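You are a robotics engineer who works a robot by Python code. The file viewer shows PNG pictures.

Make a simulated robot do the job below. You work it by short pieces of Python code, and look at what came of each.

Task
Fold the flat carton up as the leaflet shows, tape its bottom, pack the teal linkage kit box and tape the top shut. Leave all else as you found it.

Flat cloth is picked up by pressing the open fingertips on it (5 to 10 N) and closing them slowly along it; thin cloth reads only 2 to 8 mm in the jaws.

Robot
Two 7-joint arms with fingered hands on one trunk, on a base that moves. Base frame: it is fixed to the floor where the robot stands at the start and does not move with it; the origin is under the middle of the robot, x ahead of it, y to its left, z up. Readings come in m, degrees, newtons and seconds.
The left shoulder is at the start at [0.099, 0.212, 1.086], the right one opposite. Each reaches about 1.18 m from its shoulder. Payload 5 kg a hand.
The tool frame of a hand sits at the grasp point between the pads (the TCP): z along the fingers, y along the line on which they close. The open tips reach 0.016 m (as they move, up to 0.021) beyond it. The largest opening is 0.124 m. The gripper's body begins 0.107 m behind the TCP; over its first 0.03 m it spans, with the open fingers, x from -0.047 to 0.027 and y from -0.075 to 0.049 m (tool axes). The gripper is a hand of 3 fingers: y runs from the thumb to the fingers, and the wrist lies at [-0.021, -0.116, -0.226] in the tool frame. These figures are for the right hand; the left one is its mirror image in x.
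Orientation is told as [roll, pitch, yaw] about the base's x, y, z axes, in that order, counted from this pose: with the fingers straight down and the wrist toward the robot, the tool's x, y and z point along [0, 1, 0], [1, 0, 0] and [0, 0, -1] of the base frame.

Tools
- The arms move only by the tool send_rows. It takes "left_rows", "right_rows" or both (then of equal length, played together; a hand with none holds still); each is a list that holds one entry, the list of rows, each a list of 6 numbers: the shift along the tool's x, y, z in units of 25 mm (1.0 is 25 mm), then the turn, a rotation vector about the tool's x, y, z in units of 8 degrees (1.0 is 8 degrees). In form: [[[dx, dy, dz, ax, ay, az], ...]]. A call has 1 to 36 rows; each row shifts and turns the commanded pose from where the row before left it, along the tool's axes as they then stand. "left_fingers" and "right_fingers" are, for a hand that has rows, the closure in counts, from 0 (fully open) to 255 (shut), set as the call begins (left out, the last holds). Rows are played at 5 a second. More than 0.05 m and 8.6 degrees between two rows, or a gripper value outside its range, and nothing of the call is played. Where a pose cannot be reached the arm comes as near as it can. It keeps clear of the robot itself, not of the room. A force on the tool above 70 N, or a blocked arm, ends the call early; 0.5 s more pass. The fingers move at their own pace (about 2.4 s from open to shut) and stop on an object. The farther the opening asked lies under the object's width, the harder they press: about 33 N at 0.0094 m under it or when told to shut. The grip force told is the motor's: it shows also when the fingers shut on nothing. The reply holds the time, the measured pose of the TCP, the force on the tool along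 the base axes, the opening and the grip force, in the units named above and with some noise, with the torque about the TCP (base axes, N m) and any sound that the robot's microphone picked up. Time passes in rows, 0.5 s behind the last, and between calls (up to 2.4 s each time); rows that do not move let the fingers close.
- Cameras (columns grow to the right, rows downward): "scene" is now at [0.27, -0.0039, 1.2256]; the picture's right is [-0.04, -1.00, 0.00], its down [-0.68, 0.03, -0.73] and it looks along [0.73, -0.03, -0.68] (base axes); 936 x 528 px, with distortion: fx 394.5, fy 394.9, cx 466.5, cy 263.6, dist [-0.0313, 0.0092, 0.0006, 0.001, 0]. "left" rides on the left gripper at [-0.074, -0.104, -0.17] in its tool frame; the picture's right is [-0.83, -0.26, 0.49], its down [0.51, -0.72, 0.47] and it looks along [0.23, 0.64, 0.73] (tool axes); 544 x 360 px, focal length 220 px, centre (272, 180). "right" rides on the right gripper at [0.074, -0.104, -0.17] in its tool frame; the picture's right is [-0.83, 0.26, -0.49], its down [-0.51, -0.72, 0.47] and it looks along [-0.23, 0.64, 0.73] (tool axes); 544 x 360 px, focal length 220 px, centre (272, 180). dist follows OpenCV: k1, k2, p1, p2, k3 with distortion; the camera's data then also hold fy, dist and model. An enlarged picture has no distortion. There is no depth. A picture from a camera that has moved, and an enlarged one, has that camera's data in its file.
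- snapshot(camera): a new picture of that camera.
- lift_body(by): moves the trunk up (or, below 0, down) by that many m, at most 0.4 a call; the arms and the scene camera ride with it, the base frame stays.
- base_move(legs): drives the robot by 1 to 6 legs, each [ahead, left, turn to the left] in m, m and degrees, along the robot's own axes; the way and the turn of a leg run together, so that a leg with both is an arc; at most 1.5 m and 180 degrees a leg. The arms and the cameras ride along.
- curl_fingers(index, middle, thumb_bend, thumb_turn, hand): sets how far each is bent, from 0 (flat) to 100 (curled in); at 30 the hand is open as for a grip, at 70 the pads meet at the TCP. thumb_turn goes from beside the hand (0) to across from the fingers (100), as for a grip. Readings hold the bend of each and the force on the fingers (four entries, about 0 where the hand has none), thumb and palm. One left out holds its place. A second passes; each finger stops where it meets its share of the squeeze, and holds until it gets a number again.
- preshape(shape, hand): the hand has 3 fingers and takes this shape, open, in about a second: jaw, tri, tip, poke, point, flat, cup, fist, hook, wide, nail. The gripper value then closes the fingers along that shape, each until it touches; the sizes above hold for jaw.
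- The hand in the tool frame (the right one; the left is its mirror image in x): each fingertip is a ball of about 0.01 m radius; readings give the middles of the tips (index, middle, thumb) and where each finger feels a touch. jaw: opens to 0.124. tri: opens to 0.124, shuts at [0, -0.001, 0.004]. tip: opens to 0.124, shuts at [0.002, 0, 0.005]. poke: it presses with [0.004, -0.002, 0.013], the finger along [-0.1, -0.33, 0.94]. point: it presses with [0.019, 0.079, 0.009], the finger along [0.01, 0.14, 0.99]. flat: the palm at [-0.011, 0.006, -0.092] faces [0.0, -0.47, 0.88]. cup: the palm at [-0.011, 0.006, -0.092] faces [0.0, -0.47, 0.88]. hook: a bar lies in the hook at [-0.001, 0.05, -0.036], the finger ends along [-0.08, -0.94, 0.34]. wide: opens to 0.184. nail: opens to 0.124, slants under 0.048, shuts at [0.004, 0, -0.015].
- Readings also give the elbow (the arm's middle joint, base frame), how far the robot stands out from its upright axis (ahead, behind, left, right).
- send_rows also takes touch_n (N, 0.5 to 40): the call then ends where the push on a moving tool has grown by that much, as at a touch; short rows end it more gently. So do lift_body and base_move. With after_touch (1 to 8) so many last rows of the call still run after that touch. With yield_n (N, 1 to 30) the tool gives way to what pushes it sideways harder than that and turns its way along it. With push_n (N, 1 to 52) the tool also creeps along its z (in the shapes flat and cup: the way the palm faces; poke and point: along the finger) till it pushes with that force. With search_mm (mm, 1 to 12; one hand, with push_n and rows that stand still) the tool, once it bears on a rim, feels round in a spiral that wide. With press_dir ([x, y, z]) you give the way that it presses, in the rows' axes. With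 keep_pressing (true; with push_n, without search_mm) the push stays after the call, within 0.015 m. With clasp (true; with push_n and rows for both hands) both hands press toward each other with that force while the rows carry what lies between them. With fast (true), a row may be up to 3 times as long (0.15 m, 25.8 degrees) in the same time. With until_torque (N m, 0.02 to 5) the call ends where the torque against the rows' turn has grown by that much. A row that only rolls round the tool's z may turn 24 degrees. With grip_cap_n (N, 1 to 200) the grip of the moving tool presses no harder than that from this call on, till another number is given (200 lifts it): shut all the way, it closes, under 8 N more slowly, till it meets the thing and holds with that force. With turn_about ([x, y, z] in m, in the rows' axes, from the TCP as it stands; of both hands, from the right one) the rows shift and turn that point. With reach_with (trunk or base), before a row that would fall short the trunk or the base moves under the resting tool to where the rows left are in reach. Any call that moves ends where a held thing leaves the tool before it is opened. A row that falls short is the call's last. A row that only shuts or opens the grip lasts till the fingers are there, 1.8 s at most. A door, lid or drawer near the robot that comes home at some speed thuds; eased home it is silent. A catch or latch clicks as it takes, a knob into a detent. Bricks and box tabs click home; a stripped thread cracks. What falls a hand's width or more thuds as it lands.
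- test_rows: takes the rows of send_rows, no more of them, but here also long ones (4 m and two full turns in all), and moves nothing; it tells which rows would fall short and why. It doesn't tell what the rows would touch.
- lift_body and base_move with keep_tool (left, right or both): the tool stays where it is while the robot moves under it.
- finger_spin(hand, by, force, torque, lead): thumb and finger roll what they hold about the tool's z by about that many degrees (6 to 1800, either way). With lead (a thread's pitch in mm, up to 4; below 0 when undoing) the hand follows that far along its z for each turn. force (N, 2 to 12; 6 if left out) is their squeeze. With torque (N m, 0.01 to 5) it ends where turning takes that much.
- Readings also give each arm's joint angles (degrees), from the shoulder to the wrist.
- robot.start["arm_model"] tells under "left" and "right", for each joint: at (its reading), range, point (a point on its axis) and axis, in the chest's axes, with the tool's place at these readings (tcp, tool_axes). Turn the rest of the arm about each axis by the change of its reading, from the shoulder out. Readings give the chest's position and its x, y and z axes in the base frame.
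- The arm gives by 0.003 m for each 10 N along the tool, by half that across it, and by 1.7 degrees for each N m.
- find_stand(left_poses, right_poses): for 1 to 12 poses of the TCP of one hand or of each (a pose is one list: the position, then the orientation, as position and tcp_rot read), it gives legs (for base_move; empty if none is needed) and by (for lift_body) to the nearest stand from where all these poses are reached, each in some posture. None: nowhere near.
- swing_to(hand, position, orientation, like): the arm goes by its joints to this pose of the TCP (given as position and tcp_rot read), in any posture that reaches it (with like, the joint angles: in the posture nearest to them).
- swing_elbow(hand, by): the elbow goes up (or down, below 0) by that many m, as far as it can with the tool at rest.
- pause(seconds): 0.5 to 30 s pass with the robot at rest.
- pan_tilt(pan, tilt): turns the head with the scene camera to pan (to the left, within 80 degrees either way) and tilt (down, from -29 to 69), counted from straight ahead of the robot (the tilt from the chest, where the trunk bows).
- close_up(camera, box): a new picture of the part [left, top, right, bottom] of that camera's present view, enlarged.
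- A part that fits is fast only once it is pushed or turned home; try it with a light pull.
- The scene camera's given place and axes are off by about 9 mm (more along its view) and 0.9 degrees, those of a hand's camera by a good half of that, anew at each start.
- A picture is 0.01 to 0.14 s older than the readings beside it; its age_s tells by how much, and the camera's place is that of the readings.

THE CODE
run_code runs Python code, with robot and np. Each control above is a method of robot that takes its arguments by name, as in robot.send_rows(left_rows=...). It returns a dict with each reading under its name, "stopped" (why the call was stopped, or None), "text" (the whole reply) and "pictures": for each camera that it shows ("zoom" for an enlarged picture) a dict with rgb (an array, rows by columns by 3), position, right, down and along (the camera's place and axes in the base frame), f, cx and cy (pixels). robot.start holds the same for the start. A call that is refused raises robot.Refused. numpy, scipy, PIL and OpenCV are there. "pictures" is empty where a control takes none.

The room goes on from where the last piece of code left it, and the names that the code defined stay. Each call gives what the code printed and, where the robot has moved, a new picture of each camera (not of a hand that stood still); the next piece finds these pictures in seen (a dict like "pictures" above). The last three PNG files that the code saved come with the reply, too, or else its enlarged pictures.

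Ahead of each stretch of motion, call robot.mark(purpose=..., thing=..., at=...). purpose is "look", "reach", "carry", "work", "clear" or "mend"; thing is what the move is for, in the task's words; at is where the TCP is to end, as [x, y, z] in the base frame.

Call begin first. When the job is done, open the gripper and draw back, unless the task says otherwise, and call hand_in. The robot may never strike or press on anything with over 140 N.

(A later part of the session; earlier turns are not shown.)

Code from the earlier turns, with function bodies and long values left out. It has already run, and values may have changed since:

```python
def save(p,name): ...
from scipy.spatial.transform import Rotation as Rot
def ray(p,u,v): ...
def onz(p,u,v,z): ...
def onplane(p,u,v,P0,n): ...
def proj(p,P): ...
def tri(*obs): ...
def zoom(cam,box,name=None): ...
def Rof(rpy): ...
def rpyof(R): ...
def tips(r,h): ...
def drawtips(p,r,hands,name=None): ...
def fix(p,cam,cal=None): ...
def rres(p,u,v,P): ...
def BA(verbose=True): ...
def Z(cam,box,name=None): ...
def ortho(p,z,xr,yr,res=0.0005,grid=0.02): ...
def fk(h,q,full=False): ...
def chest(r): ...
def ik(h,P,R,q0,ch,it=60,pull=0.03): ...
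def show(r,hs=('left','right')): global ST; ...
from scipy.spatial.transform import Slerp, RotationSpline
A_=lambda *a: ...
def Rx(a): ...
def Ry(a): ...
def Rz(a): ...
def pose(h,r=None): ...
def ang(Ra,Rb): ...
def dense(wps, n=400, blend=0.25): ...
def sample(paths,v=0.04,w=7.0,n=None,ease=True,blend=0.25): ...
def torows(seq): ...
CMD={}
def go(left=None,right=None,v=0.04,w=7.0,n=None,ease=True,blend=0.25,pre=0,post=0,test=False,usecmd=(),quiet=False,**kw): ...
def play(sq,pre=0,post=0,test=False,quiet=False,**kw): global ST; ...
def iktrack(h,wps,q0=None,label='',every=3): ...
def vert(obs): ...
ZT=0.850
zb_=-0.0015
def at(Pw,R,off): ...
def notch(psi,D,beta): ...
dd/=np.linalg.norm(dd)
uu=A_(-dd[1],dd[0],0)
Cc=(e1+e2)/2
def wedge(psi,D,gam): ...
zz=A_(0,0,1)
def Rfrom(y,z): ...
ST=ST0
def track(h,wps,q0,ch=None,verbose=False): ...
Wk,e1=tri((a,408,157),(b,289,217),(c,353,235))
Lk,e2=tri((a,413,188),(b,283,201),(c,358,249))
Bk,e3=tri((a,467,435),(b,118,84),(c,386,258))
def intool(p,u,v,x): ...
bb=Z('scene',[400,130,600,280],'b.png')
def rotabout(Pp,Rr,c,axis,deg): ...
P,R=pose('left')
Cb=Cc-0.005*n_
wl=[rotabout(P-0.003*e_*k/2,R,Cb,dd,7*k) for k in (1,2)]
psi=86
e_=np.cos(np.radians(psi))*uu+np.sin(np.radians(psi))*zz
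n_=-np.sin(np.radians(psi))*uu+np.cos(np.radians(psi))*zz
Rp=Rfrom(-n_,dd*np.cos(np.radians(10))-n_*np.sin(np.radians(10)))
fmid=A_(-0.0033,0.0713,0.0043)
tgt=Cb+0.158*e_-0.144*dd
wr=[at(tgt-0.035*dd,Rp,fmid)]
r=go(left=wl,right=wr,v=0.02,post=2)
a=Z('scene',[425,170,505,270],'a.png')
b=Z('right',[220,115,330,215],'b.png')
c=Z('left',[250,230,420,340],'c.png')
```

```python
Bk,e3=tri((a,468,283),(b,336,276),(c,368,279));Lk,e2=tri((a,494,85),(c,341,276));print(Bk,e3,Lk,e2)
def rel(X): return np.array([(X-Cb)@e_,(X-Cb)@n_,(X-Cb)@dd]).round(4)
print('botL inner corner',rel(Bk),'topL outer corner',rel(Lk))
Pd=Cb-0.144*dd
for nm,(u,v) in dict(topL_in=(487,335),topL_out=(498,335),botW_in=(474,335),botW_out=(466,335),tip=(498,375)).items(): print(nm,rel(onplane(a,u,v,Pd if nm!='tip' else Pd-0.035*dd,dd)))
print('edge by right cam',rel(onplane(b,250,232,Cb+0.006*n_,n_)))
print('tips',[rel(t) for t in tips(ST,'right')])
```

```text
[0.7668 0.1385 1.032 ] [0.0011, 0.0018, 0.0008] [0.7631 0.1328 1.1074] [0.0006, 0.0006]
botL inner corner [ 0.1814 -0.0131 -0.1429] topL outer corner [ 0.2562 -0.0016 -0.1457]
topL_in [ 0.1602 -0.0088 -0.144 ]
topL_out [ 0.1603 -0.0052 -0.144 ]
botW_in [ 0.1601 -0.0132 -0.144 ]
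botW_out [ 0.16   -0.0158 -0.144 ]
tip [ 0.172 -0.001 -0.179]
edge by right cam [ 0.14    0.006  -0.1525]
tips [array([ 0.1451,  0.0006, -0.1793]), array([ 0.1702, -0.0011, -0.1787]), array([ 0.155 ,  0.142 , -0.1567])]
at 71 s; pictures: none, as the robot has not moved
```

```python
def F3(e,n,d): return Cb+e*e_+n*n_+d*dd
Rp=Rfrom(-n_,dd*np.cos(np.radians(10))-n_*np.sin(np.radians(10)))
Rp=Rot.from_rotvec(dd*np.radians(0)).as_matrix()@Rp
fmid=(A_(*ST['right_fingertips'][0])+A_(*ST['right_fingertips'][1]))/2
E=0.159
robot.mark(purpose='work',thing='near flap of the carton',at=list(at(F3(E,-0.002,-0.143),Rp,fmid)[0]))
wr=[at(F3(E,-0.0155,-0.162),Rp,fmid),at(F3(E,-0.016,-0.1532),Rp,fmid),at(F3(E,-0.006,-0.1515),Rp,fmid),at(F3(E,-0.002,-0.144),Rp,fmid)]
r=go(right=wr,v=0.004,post=2,usecmd=['right'],blend=0)
print(r['left_force'],r['left_finger forces'],[rel(t) for t in tips(ST,'right')])
a=Z('scene',[425,170,525,300],'a.png');b=Z('right',[200,115,330,215],'b.png');c=Z('left',[250,230,420,340],'c.png')
```

```text
17 rows
t 74.6 stopped: None
right [0.7597, 0.0549, 1.0135] [-89.7, 3.8, 91.3] F [-2.4, 0.9, -1.7] M [-0.01, -0.01, 0.18] w 0.1153 g 0.1 ff [1.8, 1.3, 0.0, 0.0, 0.0, 0.1] q [58.8, 56.3, -57.3, 121.0, -20.4, -17.8, -13.4] elb [0.265, -0.4137, 1.0538]
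left_mean force : [1.54, -0.44, 2.26]
left_touch : [[-0.0026, 0.0733, 0.0039], [0.0078, 0.0806, -0.012], None]
right_mean force : [-2.36, 0.47, -0.7]
right_touch : [[0.0089, 0.0626, 0.0108], [-0.0177, 0.0691, 0.0134], None]
right joints allow a turn about the tool's z of : [270.0, -170.0]
[1.8, 0.2, 3.1] [2.5, 2.9, 0.0, 0.0, 0.0, 0.0] [array([ 0.1487,  0.0033, -0.1443]), array([ 0.1734, -0.0016, -0.1453]), array([ 0.1579,  0.1404, -0.1226])]
at 75 s; pictures: scene, right, a.png, b.png, c.png
```

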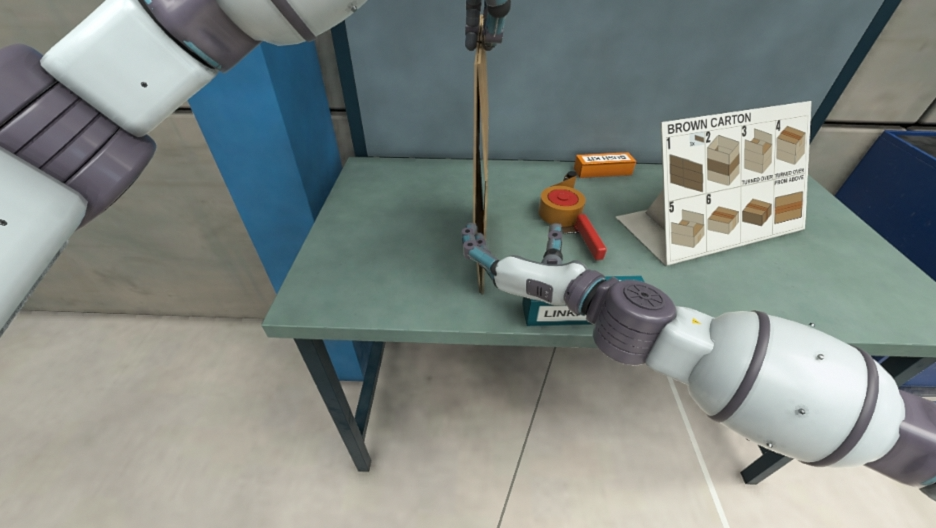

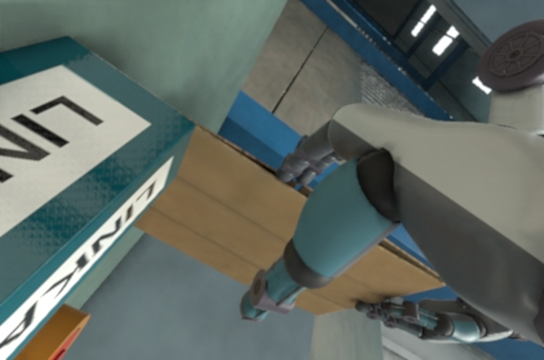

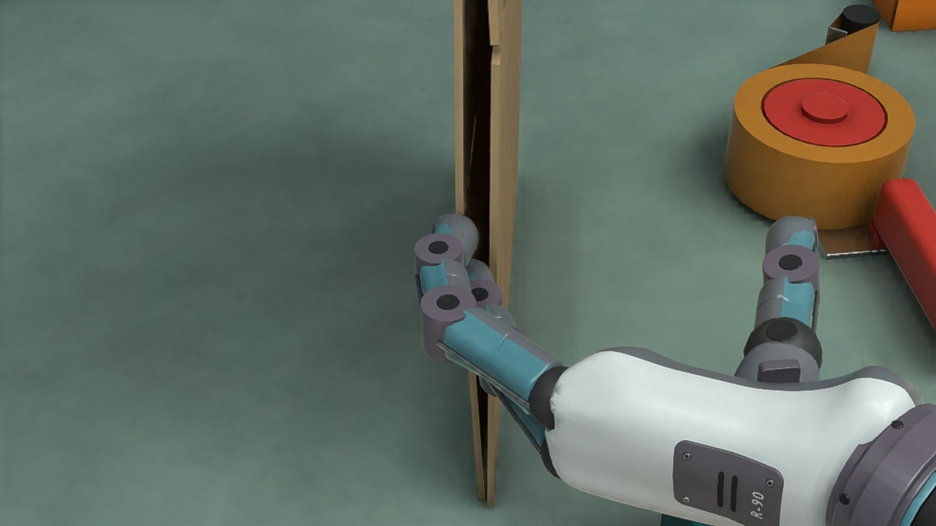

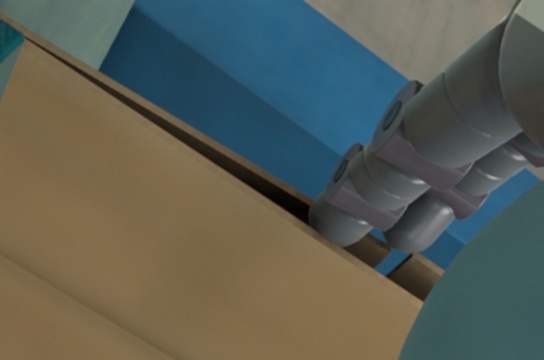

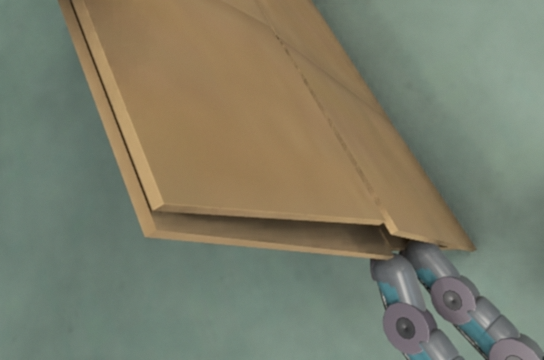

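```python
a=Z('scene',[455,195,505,265],'a.png');b=Z('right',[255,145,325,200],'b.png');c=Z('left',[330,280,410,335],'c.png')
for p in (a,b,c): print([proj(p,t).round(0) for t in tips(ST,'right')[:2]])
```

```text
[array([437., 331.]), array([411., 249.])]
[array([247., 160.]), array([364., 213.])]
[array([341., 214.]), array([299., 226.])]
at 78 s; pictures: a.png, b.png, c.png
```

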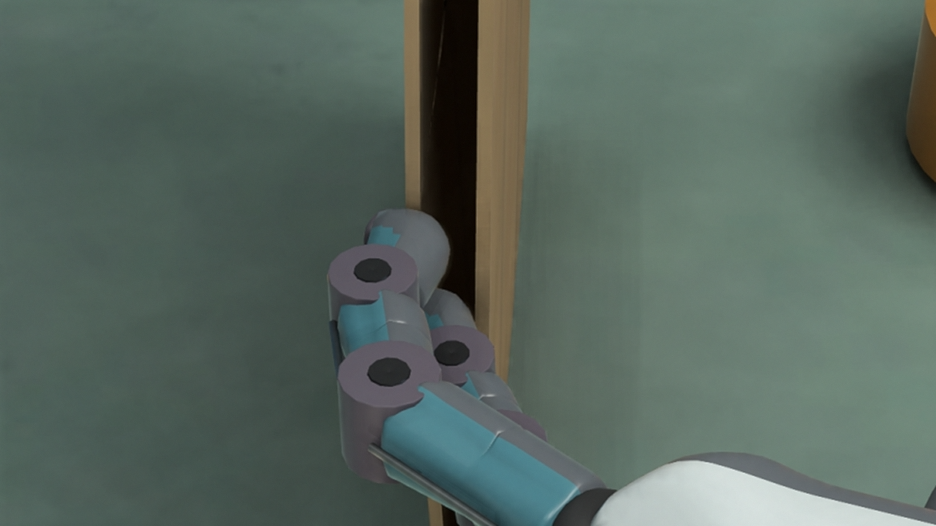

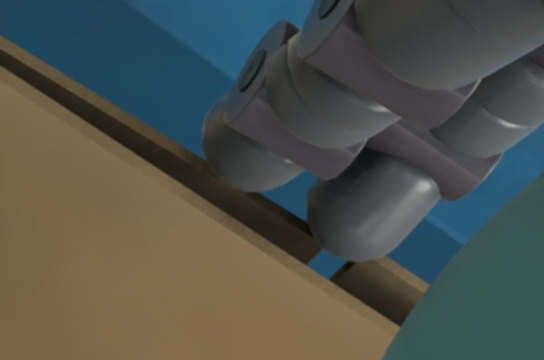

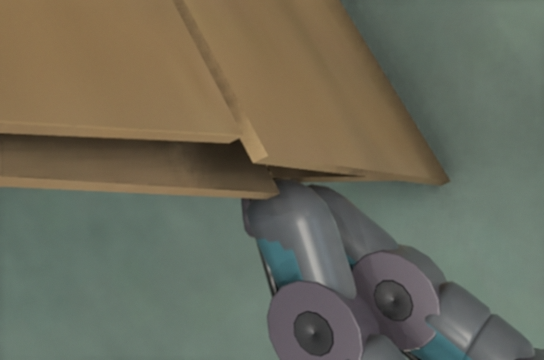

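```python
d2=Rz(6)@dd;n2=Rz(6)@n_;e2=Rz(6)@e_
P,R=CMD['right'];Fm=P+R@fmid
Rq=Rz(6)@R
wr=[at(Fm-0.006*d2,R,fmid),at(Fm-0.006*d2+0.008*n2,Rq,fmid)]
r=go(right=wr,v=0.006,post=1,usecmd=['right'],blend=0)
print(r['left_force'],r['left_finger forces'],r['right_fingertips'])
a=Z('scene',[455,195,505,265],'a.png');b=Z('right',[255,145,325,200],'b.png');c=Z('left',[330,280,410,335],'c.png')
for p in (a,b,c): print([proj(p,t).round(0) for t in tips(ST,'right')[:2]])
```

```text
6 rows
t 82.1 stopped: None
right [0.7621, 0.0477, 1.0146] [-89.8, 3.7, 97.3] F [-0.8, -0.3, 0.6] M [0.03, 0.0, -0.02] w 0.1163 g 0.0 ff [0.0, 0.0, 0.0, 0.1, 0.0, 0.0] q [59.3, 58.6, -56.6, 118.6, -19.7, -8.1, -12.3] elb [0.2589, -0.4228, 1.0738]
left_touch : [[-0.0026, 0.0718, 0.0046], [0.0086, 0.081, -0.0116], None]
right joints allow a turn about the tool's z of : [140.0, -180.0]
[0.9, 0.0, 3.1] [2.6, 2.9, 0.0, 0.0, 0.0, 0.1] [[0.0077, 0.0707, 0.0042], [-0.0153, 0.0709, 0.0047], [0.0004, -0.0724, 0.0025]]
[array([451., 339.]), array([446., 260.])]
[array([253., 147.]), array([354., 214.])]
[array([364., 230.]), array([340., 230.])]
at 83 s; pictures: scene, right, a.png, b.png, c.png
```

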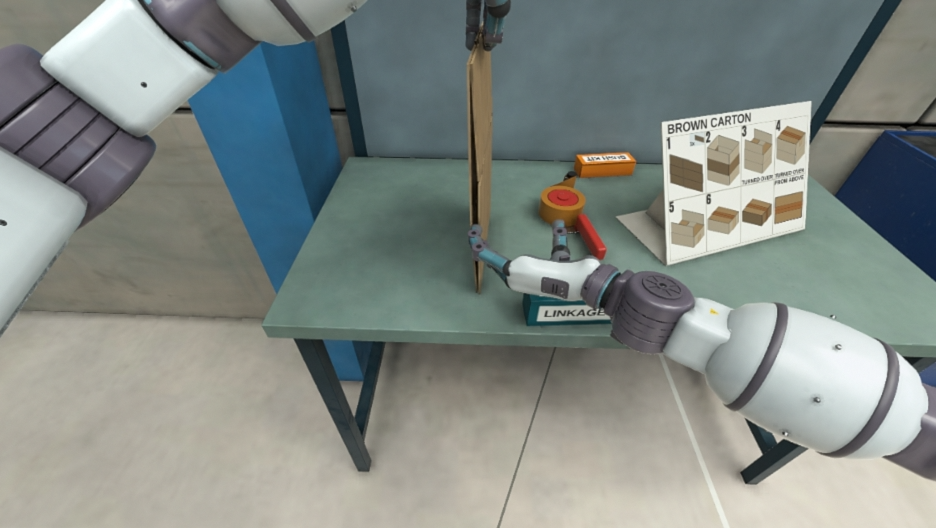

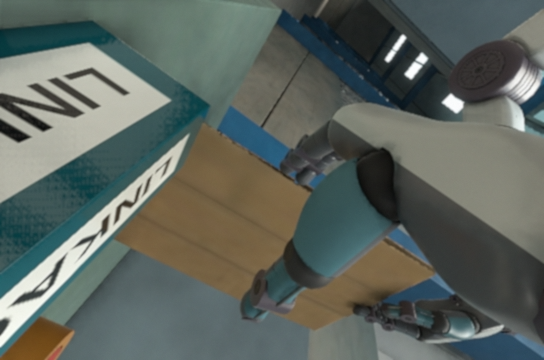

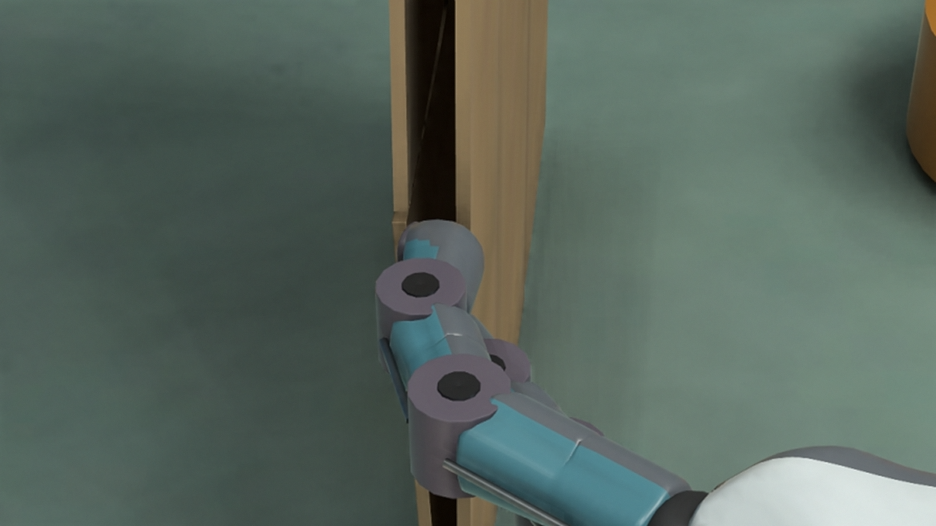

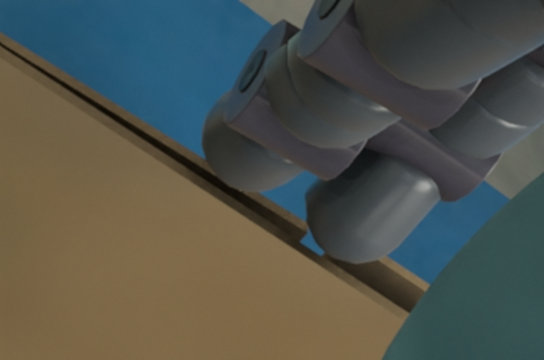

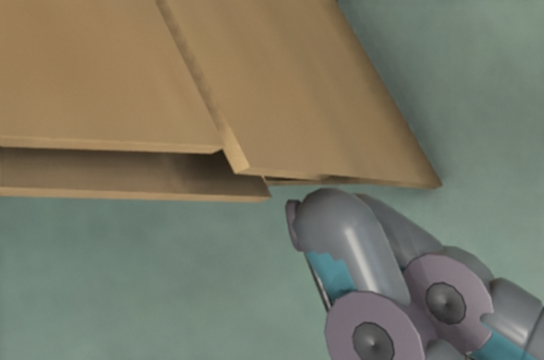

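```python
d2=Rz(4)@dd;n2=Rz(4)@n_;e2=Rz(4)@e_
P,R=CMD['right'];Fm=P+R@fmid
def roll(R,deg): return Rot.from_rotvec(d2*np.radians(deg)).as_matrix()@R
F1=Fm-0.0025*n2-0.003*e2
wr=[at(F1+0.002*d2,R,fmid),at(F1+0.008*d2,R,fmid)]
r=go(right=wr,v=0.004,usecmd=['right'],blend=0,quiet=True);print(r['right_force'],r['right_finger forces'],r.get('right_touch'))
wr=[at(F1+(0.008+0.008*k/4)*d2,roll(R,-9*k),fmid) for k in (1,2,3,4)]
r=go(right=wr,v=0.02,w=5,post=2,usecmd=['right'],blend=0)
print(r['left_force'],r['left_finger forces'],r['right_fingertips'])
a=Z('scene',[455,195,505,265],'a.png');b=Z('right',[255,145,325,200],'b.png');c=Z('left',[330,280,410,335],'c.png')
```

```text
[-3.6, -0.2, -0.1] [0.9, 1.6, 0.0, 0.1, 0.0, 0.1] [[0.008, 0.0656, 0.0106], [-0.0153, 0.066, 0.0101], None]
12 rows
t 89.4 stopped: None
right [0.7773, 0.0607, 1.0527] [-80.4, 38.5, 101.0] F [-3.6, 2.3, 0.1] M [0.12, 0.12, 0.24] w 0.1147 g 0.2 ff [1.1, 4.3, 0.0, 0.0, 0.0, 0.0] q [120.1, 55.7, -113.0, 122.7, 22.5, -30.0, -45.5] elb [0.3766, -0.4078, 1.2982]
left_mean force : [2.9, -0.85, 2.87]
left_touch : [[-0.0031, 0.0732, 0.004], [0.0079, 0.082, -0.0133], None]
right_mean force : [-3.9, 1.48, 0.95]
right_touch : [[0.0137, 0.0531, 0.0054], [-0.0149, 0.0702, 0.0131], None]
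right joints allow a turn about the tool's z of : [150.0, -150.0]
[2.5, -1.2, 2.4] [3.7, 3.4, 0.0, 0.1, 0.0, 0.0] [[0.0079, 0.0597, 0.0063], [-0.0154, 0.0717, 0.0054], [0.0004, -0.0724, 0.0025]]
at 90 s; pictures: scene, right, a.png, b.png, c.png
```

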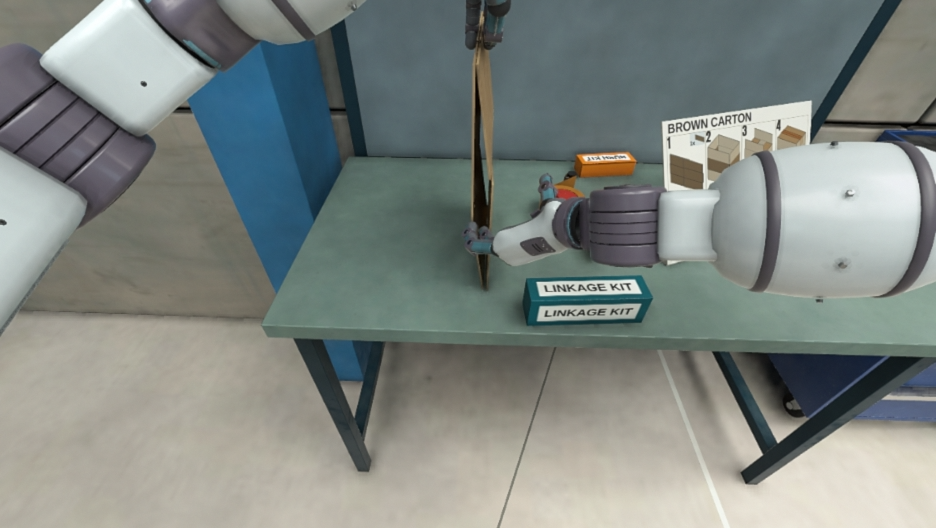

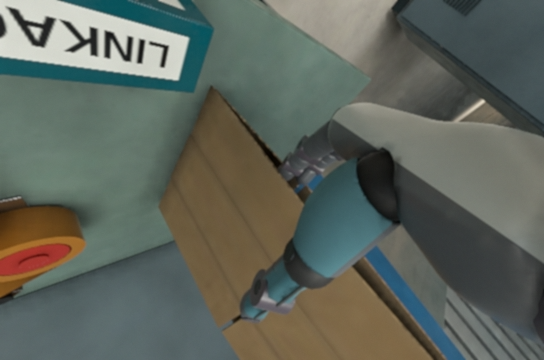

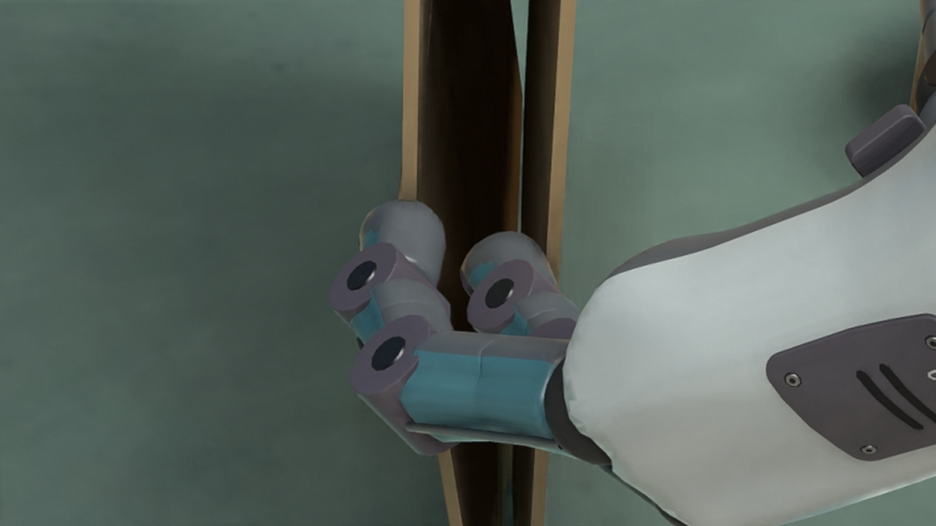

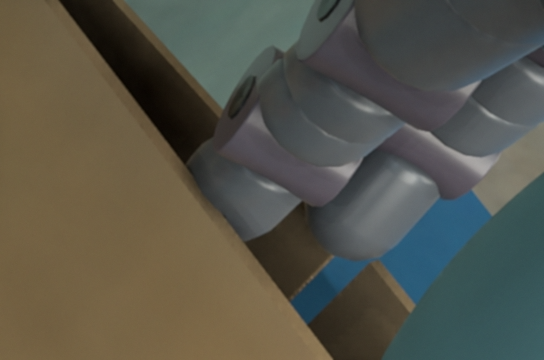

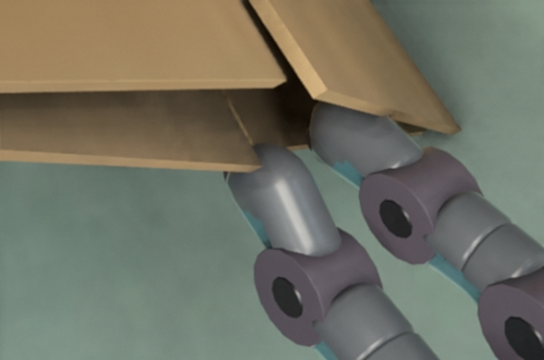

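```python
P,R=CMD['right'];ix=A_(0.008,0.060,0.0063);Fi=P+R@ix
wr=[at(Fi-0.004*d2,roll(R,6),ix),at(Fi-0.004*d2,roll(R,20),ix),at(Fi-0.003*d2,roll(R,34),ix)]
r=go(right=wr,v=0.02,w=5,post=2,usecmd=['right'],blend=0,right_fingers=46)
print(r['left_force'],r['left_finger forces'],r['right_fingertips'],r['right_bend'])
a=Z('scene',[455,195,505,265],'a.png');b=Z('right',[255,145,325,200],'b.png');c=Z('left',[330,280,410,335],'c.png')
```

```text
11 rows
t 95.1 stopped: None
right [0.7765, 0.0442, 1.0216] [-89.1, 5.6, 97.1] F [0.4, 0.2, 0.4] M [-0.02, -0.01, 0.0] w 0.1031 g 0.0 ff [0.1, 0.1, 0.1, 0.0, 0.1, 0.0] q [67.0, 59.8, -63.4, 117.8, -18.6, -9.4, -10.9] elb [0.2789, -0.4293, 1.0982]
left_mean force : [0.28, -0.03, -0.85]
left_touch : [[-0.0014, 0.0716, 0.0051], [0.0093, 0.0811, -0.0118], None]
right_mean force : [0.16, 0.15, 0.64]
right joints allow a turn about the tool's z of : [140.0, -180.0]
[-1.5, -0.4, -0.6] [3.1, 2.9, 0.0, 0.0, 0.0, 0.0] [[0.0094, 0.0602, 0.005], [-0.0154, 0.0605, 0.0048], [-0.0004, -0.0618, 0.0042]] [37.0, 37.0, 36.0, 98.0]
at 95 s; pictures: scene, right, a.png, b.png, c.png
```

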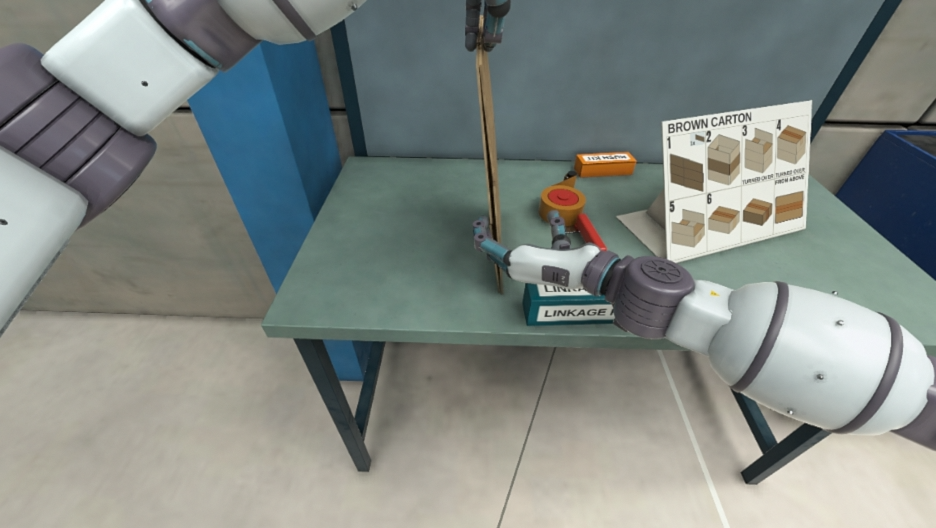

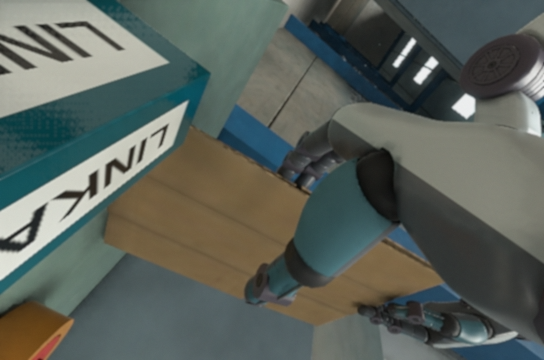

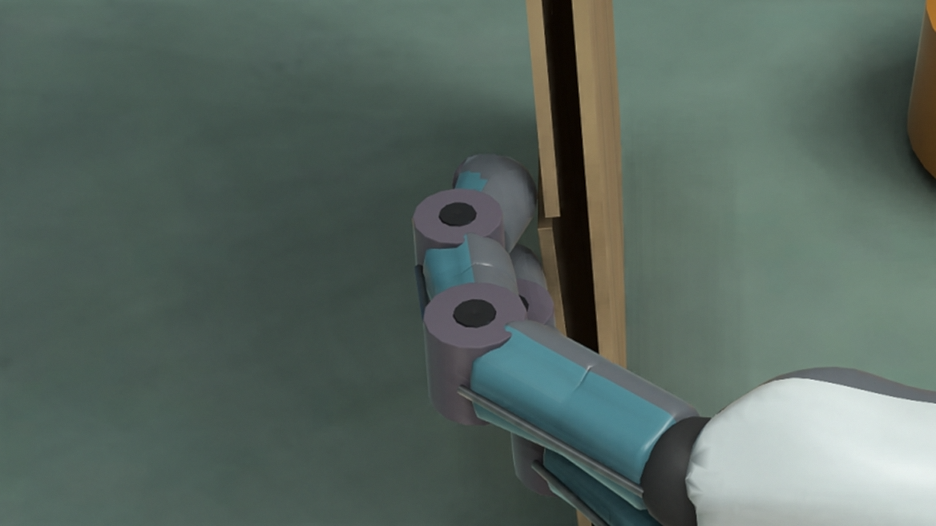

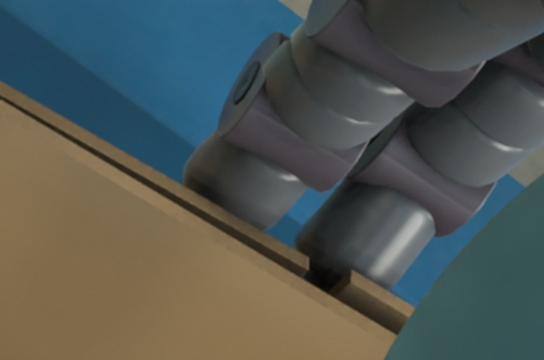

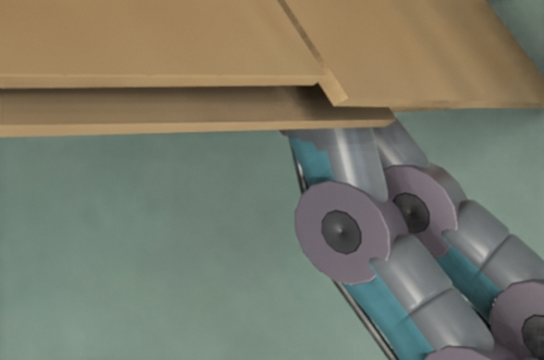

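```python
a=Z('scene',[440,0,560,150],'a.png');b=Z('scene',[455,150,555,305],'b.png');c=Z('right',[90,100,260,270],'c.png')
```

```text
at 95 s; pictures: a.png, b.png, c.png
```

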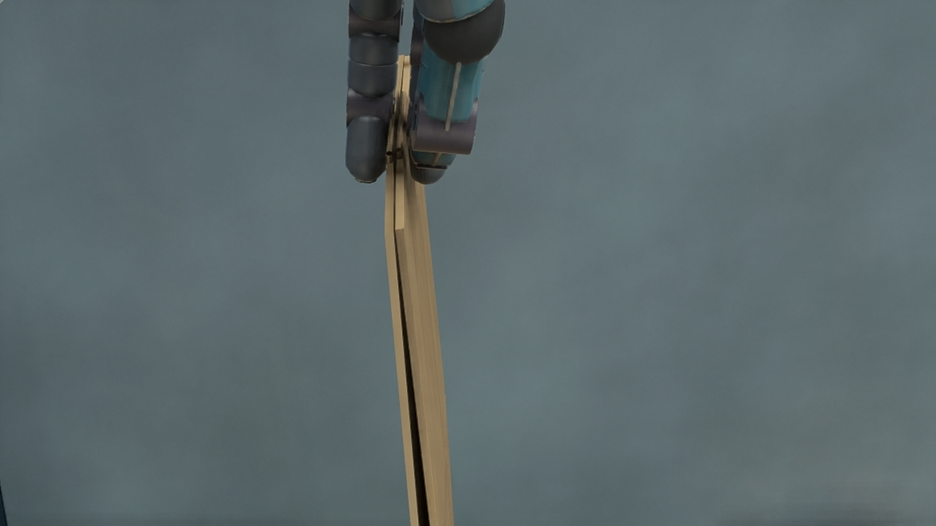

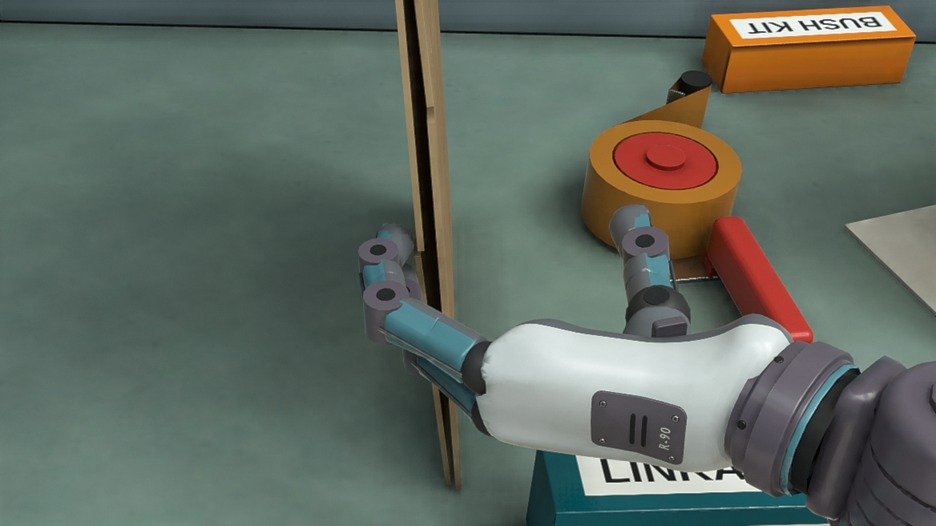

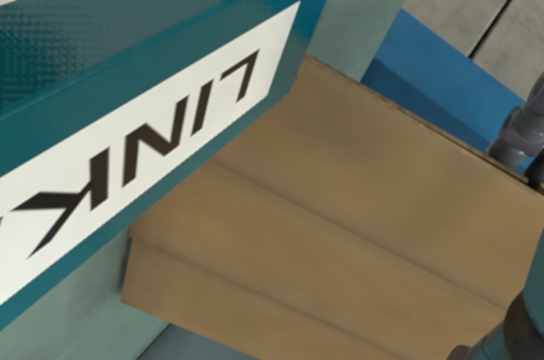

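```python
nb=onz(b,454,489,ZT+0.002+zb_);print('near bottom',nb)
P,R=pose('left');G=P+R@A_(0.004,0.072,-0.012);print('top grip',G)
l=Z('left',[230,90,430,340],'a.png')
print('far bottom by right cam',onz(c,122,303,ZT+0.003))
print('top near corner',onplane(a,396,228,nb,dd),'top far',onplane(a,405,57,nb+0.285*dd,dd))
print('tips',tips(ST,'right'))
```

```text
near bottom [0.7681 0.0659 0.8505]
top grip [0.9078 0.1124 1.2868]
far bottom by right cam [1.0724 0.0432 0.853 ]
top near corner [0.7769 0.122  1.2797] top far [1.0615 0.0974 1.2821]
tips [[ 0.774   0.1033  1.0063]
 [ 0.7739  0.1061  1.0309]
 [ 0.7883 -0.0163  1.028 ]]
at 95 s; pictures: a.png
```

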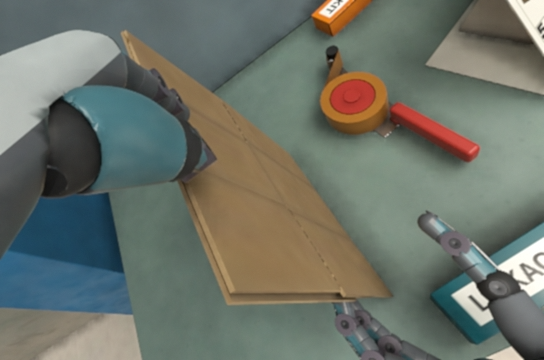

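```python
yaw=-4.7;dd=Rz(yaw)@A_(1,0,0);uu=Rz(yaw)@A_(0,1,0)
Cb=A_(nb[0],nb[1],ZT)+0.143*dd
psi=82.6;e_=np.cos(np.radians(psi))*uu+np.sin(np.radians(psi))*zz;n_=-np.sin(np.radians(psi))*uu+np.cos(np.radians(psi))*zz
Cn=Cb+0.07*uu
RV=Rfrom(-uu,-zz)
P,R=pose('left')
track('left',[(P,R),(P+[0,0,0.045],R),(Cn+0.48*zz,RV),(Cn+0.35*zz,RV),(Cn+0.16*zz,RV),(Cn+0.12*uu+0.19*zz,Rz(yaw)@Rx(-40)@Rz(-yaw)@RV)],ST['left_joint angles'])
go(left=[(P+[0,0,0.045],R),(Cn+0.48*zz,RV),(Cn+0.35*zz,RV),(Cn+0.16*zz,RV),(Cn+0.12*uu+0.19*zz,Rz(yaw)@Rx(-40)@Rz(-yaw)@RV)],test=True)
Rg=Rfrom(-n_,dd);Pg=Cb+0.172*e_+(-0.143+0.058)*dd
P,R=pose('right')
robot.mark(purpose='reach',thing='near flaps of the carton',at=list(Pg))
r=go(right=[(P+0.035*uu+0.005*dd,R),(Pg,Rg)],v=0.02)
```

```text
left err 0.000 margin [41. 21. 67. 16. 52. 16. 87.] q0 [125.  21. -80.  86.  69. -85.  54.] qN [ 91.  14. -32.  34. 112. -91. -85.] elb [0.53 0.53 1.38] [0.52 0.49 1.13]
30 rows: every row is in reach
left fingertips at the last pose, as now bent (base frame): [[0.913, 0.188, 1.085], [0.94, 0.185, 1.086], [0.912, 0.234, 1.073]]
7 rows
t 97.0 stopped: None
right [0.8265, 0.084, 1.0208] [-90.0, 7.4, 85.4] F [-1.1, 0.1, 0.6] M [0.05, -0.02, -0.01] w 0.1035 g 0.0 ff [0.0, 0.1, 0.0, 0.0, 0.0, 0.0] q [72.5, 49.8, -68.5, 114.5, -17.5, -27.9, -15.0] elb [0.3428, -0.3755, 1.0702]
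left_touch : [[-0.0009, 0.0717, 0.005], [0.0079, 0.0799, -0.0113], None]
right joints allow a turn about the tool's z of : [290.0, -180.0]
at 97 s; pictures: scene, right
```

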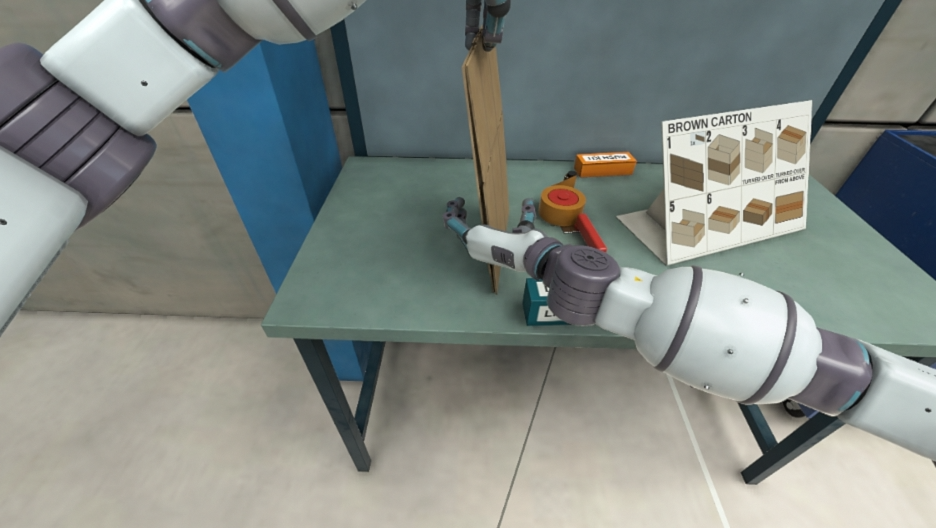

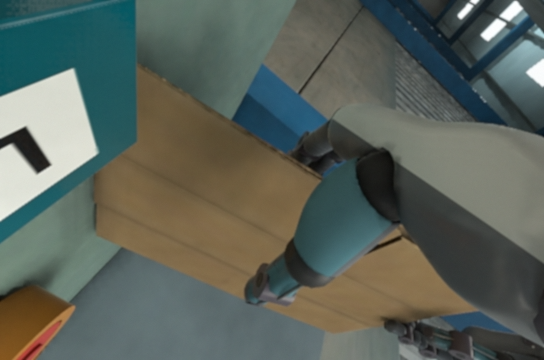

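```python
robot.mark(purpose='work',thing='flat carton',at=list(Pg))
r=robot.send_rows(right_rows=[[[0]*6]*2],right_fingers=255);show(r,['right'])
P,R=pose('left')
robot.mark(purpose='clear',thing='flat carton',at=list(P+[0,0,0.05]))
r=go(left=[(P+0.048*e_,R)],v=0.012)
print(r['right_force'],r['right_moment'],r['right_grip_width'],r['right_fingertips'])
```

```text
t 101.2 stopped: None
right [0.8266, 0.0838, 1.0205] [-90.0, 7.3, 85.4] F [-0.4, 0.0, 0.1] M [0.02, -0.02, 0.0] w 0.0097 g 33.0 ff [22.1, 8.3, 0.0, 0.1, 30.2, 0.0] q [72.5, 49.8, -68.4, 114.5, -17.5, -27.9, -14.9] elb [0.3428, -0.3755, 1.0702]
left_mean force : [0.25, 0.0, 0.22]
left_touch : [[-0.0016, 0.0723, 0.005], [0.0089, 0.0797, -0.0098], None]
right_mean force : [-0.02, 0.15, 0.12]
right_touch : [[0.0089, 0.0057, 0.0043], [-0.0151, 0.0048, 0.004], [-0.0002, -0.0069, 0.0034]]
right joints allow a turn about the tool's z of : [290.0, -180.0]
6 rows
t 102.9 stopped: None
left [0.8373, 0.1271, 1.3223] [2.1, -0.1, -9.3] F [-0.3, 0.2, -1.0] M [0.01, -0.02, -0.03] w 0.0335 g 0.0 ff [0.1, 0.0, 0.0, 0.0, 0.0, 0.0] q [115.9, 15.9, -59.3, 83.2, 56.4, -99.4, 45.7] elb [0.5491, 0.4927, 1.319]
right_touch : [[0.0048, 0.0053, 0.0041], [-0.0162, 0.0052, 0.0043], [-0.0014, -0.0074, 0.0032]]
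left joints allow a turn about the tool's z of : [120.0, -110.0]
[-0.7, 0.2, -0.2] [0.01, 0.14, 0.0] 0.008 [[0.0044, 0.0117, 0.0038], [-0.0156, 0.0115, 0.0045], [-0.0017, -0.0143, 0.0025]]
at 103 s; pictures: scene, right, left
```

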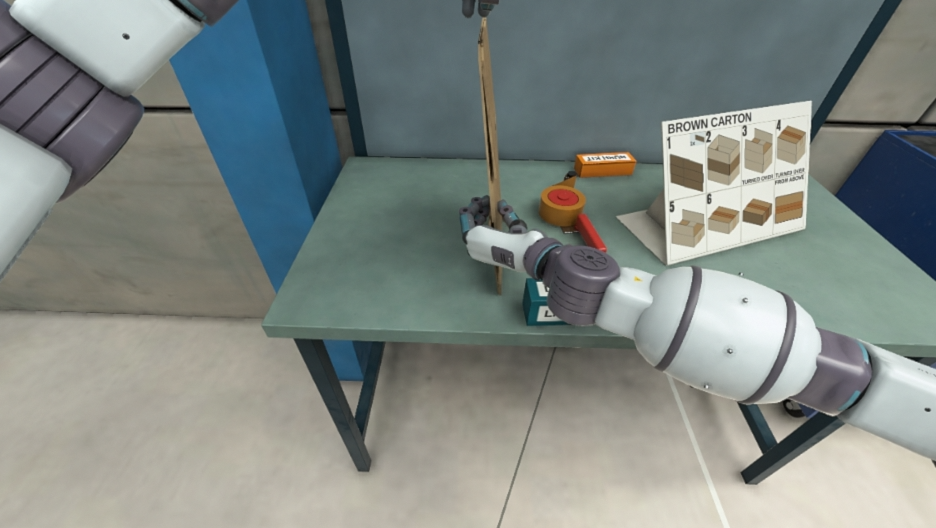

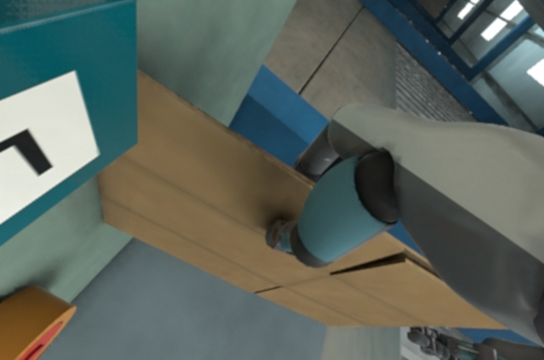

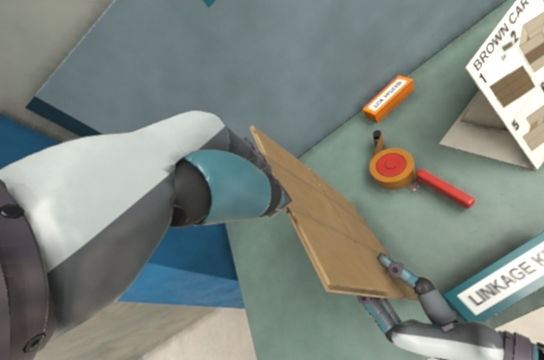

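```python
Cn=A_(0.875,0.125,ZT)
P,R=pose('right');P2,R2=rotabout(P,R,Cb,dd,7.4);P2=P2+(Cn-Cb)
robot.mark(purpose='reach',thing='top folded edge of the carton',at=list(Cn+0.345*zz))
r=robot.preshape(shape='wide',hand='left');ST=r;print(r['left_fingertips'],r['left_bend'])
Pl,Rl=pose('left')
r=go(left=[(Cn+0.475*zz,RV)],right=[((P+P2)/2+0.003*zz,Slerp([0,1],Rot.from_matrix([R,R2]))(0.5).as_matrix()),(P2,R2)])
print(r['left_fingertips'],r['left_bend'],r['right_force'],r['right_moment'])
a=Z('scene',[400,0,540,150],'a.png');b=Z('scene',[400,150,540,330],'b.png')
```

```text
[[-0.0083, 0.0996, -0.0182], [0.0158, 0.1, -0.0165], [-0.003, -0.0989, -0.015]] [15.0, 17.0, 0.0, 81.0]
15 rows
t 107.5 stopped: None
left [0.874, 0.1253, 1.3263] [0.2, 0.2, -94.8] F [-1.0, -0.3, 0.3] M [-0.01, 0.0, 0.03] w 0.1838 g 0.0 ff [0.1, 0.1, 0.0, 0.0, 0.1, 0.0] q [117.6, 5.1, -47.2, 43.1, 91.6, -101.0, -51.7] elb [0.5534, 0.406, 1.3387]
right [0.7904, 0.1354, 1.0217] [-90.0, -0.1, 85.2] F [-0.1, 0.5, 1.3] M [-0.09, -0.04, -0.02] w 0.0068 g 33.2 ff [19.3, 10.7, 0.0, 0.0, 30.3, 0.0] q [65.7, 44.9, -64.3, 118.1, -25.2, -32.3, -9.4] elb [0.3364, -0.3453, 1.0225]
right_touch : [[0.0103, 0.0046, 0.0042], [-0.0153, 0.0037, 0.0036], [0.0008, -0.0081, 0.0038]]
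left joints allow a turn about the tool's z of : [20.0, -180.0]
right joints allow a turn about the tool's z of : [280.0, -180.0]
[[-0.0081, 0.1015, -0.0189], [0.0161, 0.1008, -0.018], [0.0003, -0.103, -0.0196]] [15.0, 16.0, 0.0, 100.0] [-0.1, 0.5, 1.3] [-0.09, -0.04, -0.02]
at 107 s; pictures: scene, right, left, a.png, b.png
```

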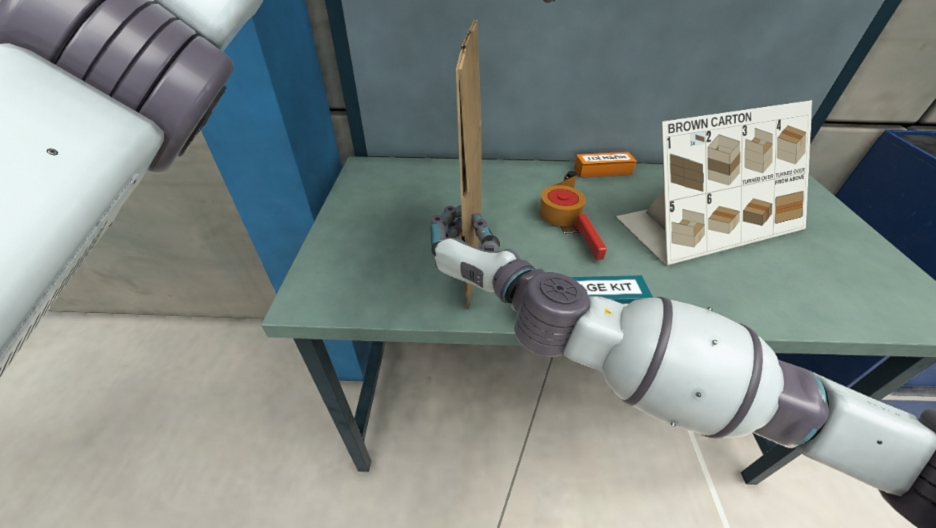

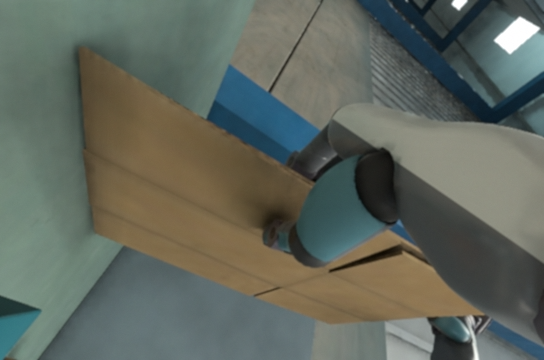

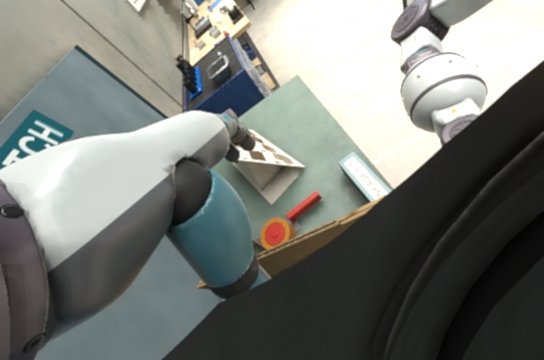

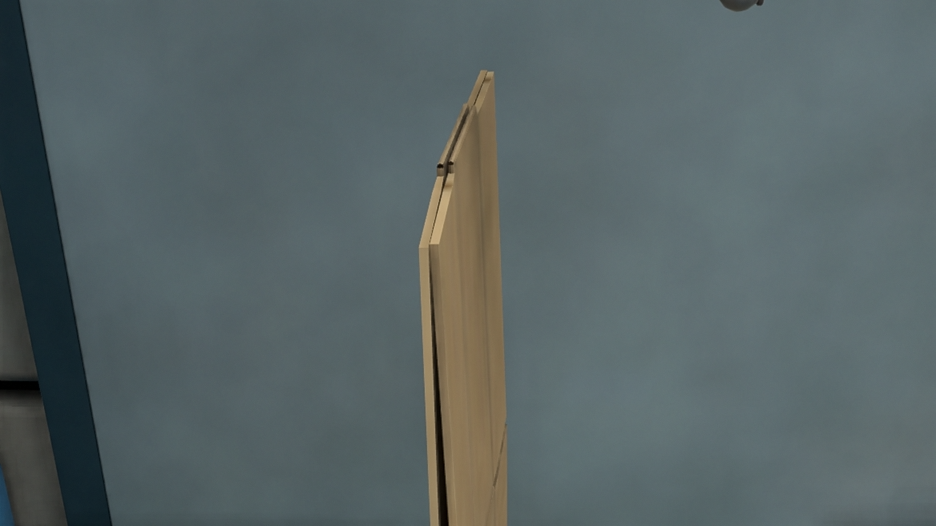

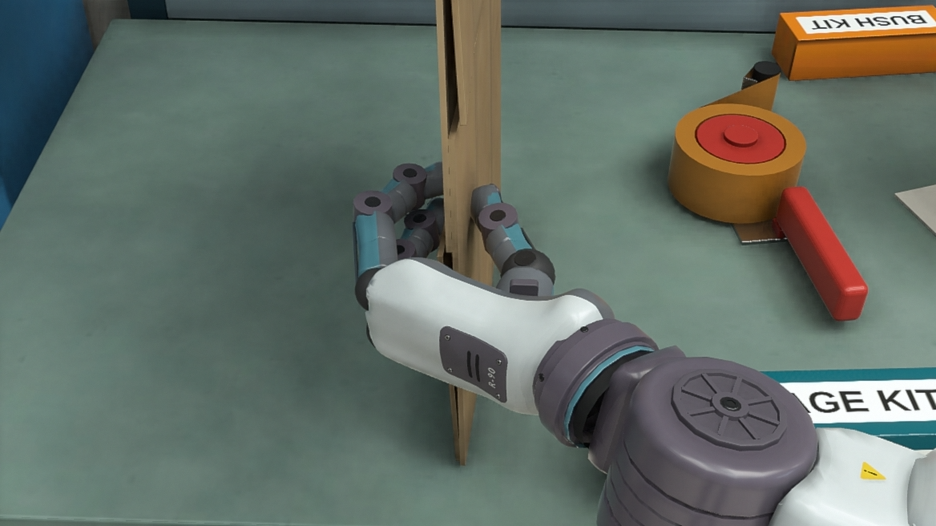

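```python
t1=onz(a,446,166,ZT+0.441+zb_);t2=onz(a,470,106,ZT+0.441+zb_);print(t1,t2,np.linalg.norm(t1-t2))
t1=onplane(a,446,166,Cn-0.05*dd,dd);t2=onplane(a,470,106,Cn+0.05*dd,dd);print(t1,t2, onz(b,461,464,ZT+0.002))
Tm=(t1+t2)/2;Tm[2]=ZT+0.441
palm=A_(0.006,0.0,-0.092)
RV=Rfrom(-Rz(-1.5)@uu,-zz)
r=go(left=[at(Tm+0.025*zz,RV,palm)],v=0.03,quiet=True);print(r['left_force'],r['right_force'])
r=go(left=[at(Tm-0.012*zz,RV,palm)],v=0.004,usecmd=['left'],touch_n=3,ease=False)
print(r['right_force'])
a=Z('scene',[370,0,570,150],'a.png')
```

```text
[0.8219 0.1407 1.2895] [0.9197 0.126  1.2895] 0.09886634986517685
[0.8261 0.1405 1.2885] [0.9252 0.1257 1.2883] [0.7308 0.1351 0.852 ]
[-0.5, -0.3, -1.0] [-0.9, -0.4, 1.0]
10 rows
t 112.0 stopped: stopped in row 10 (left hand): the force on the tool changed by as much as was asked; the commanded pose now lies on the row's line, as far along as the tool got
left [0.8703, 0.1316, 1.191] [0.1, 0.1, -96.2] F [0.1, -0.7, 0.7] M [-0.03, 0.0, 0.0] w 0.1838 g 0.2 ff [0.0, 0.0, 0.1, 0.0, 0.1, 1.0] q [104.9, 10.0, -48.2, 55.5, 89.6, -95.9, -52.3] elb [0.5542, 0.4473, 1.2364]
right_touch : [[0.0078, 0.0047, 0.0035], [-0.0161, 0.0049, 0.0029], [-0.0001, -0.0085, 0.0039]]
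left joints allow a turn about the tool's z of : [40.0, -200.0]
stopped in row 10 (left hand) : the force on the tool changed by as much as was asked; the commanded pose now lies on the row's line, as far along as the tool got
[-0.4, -1.0, -0.5]
at 112 s; pictures: scene, left, a.png
```

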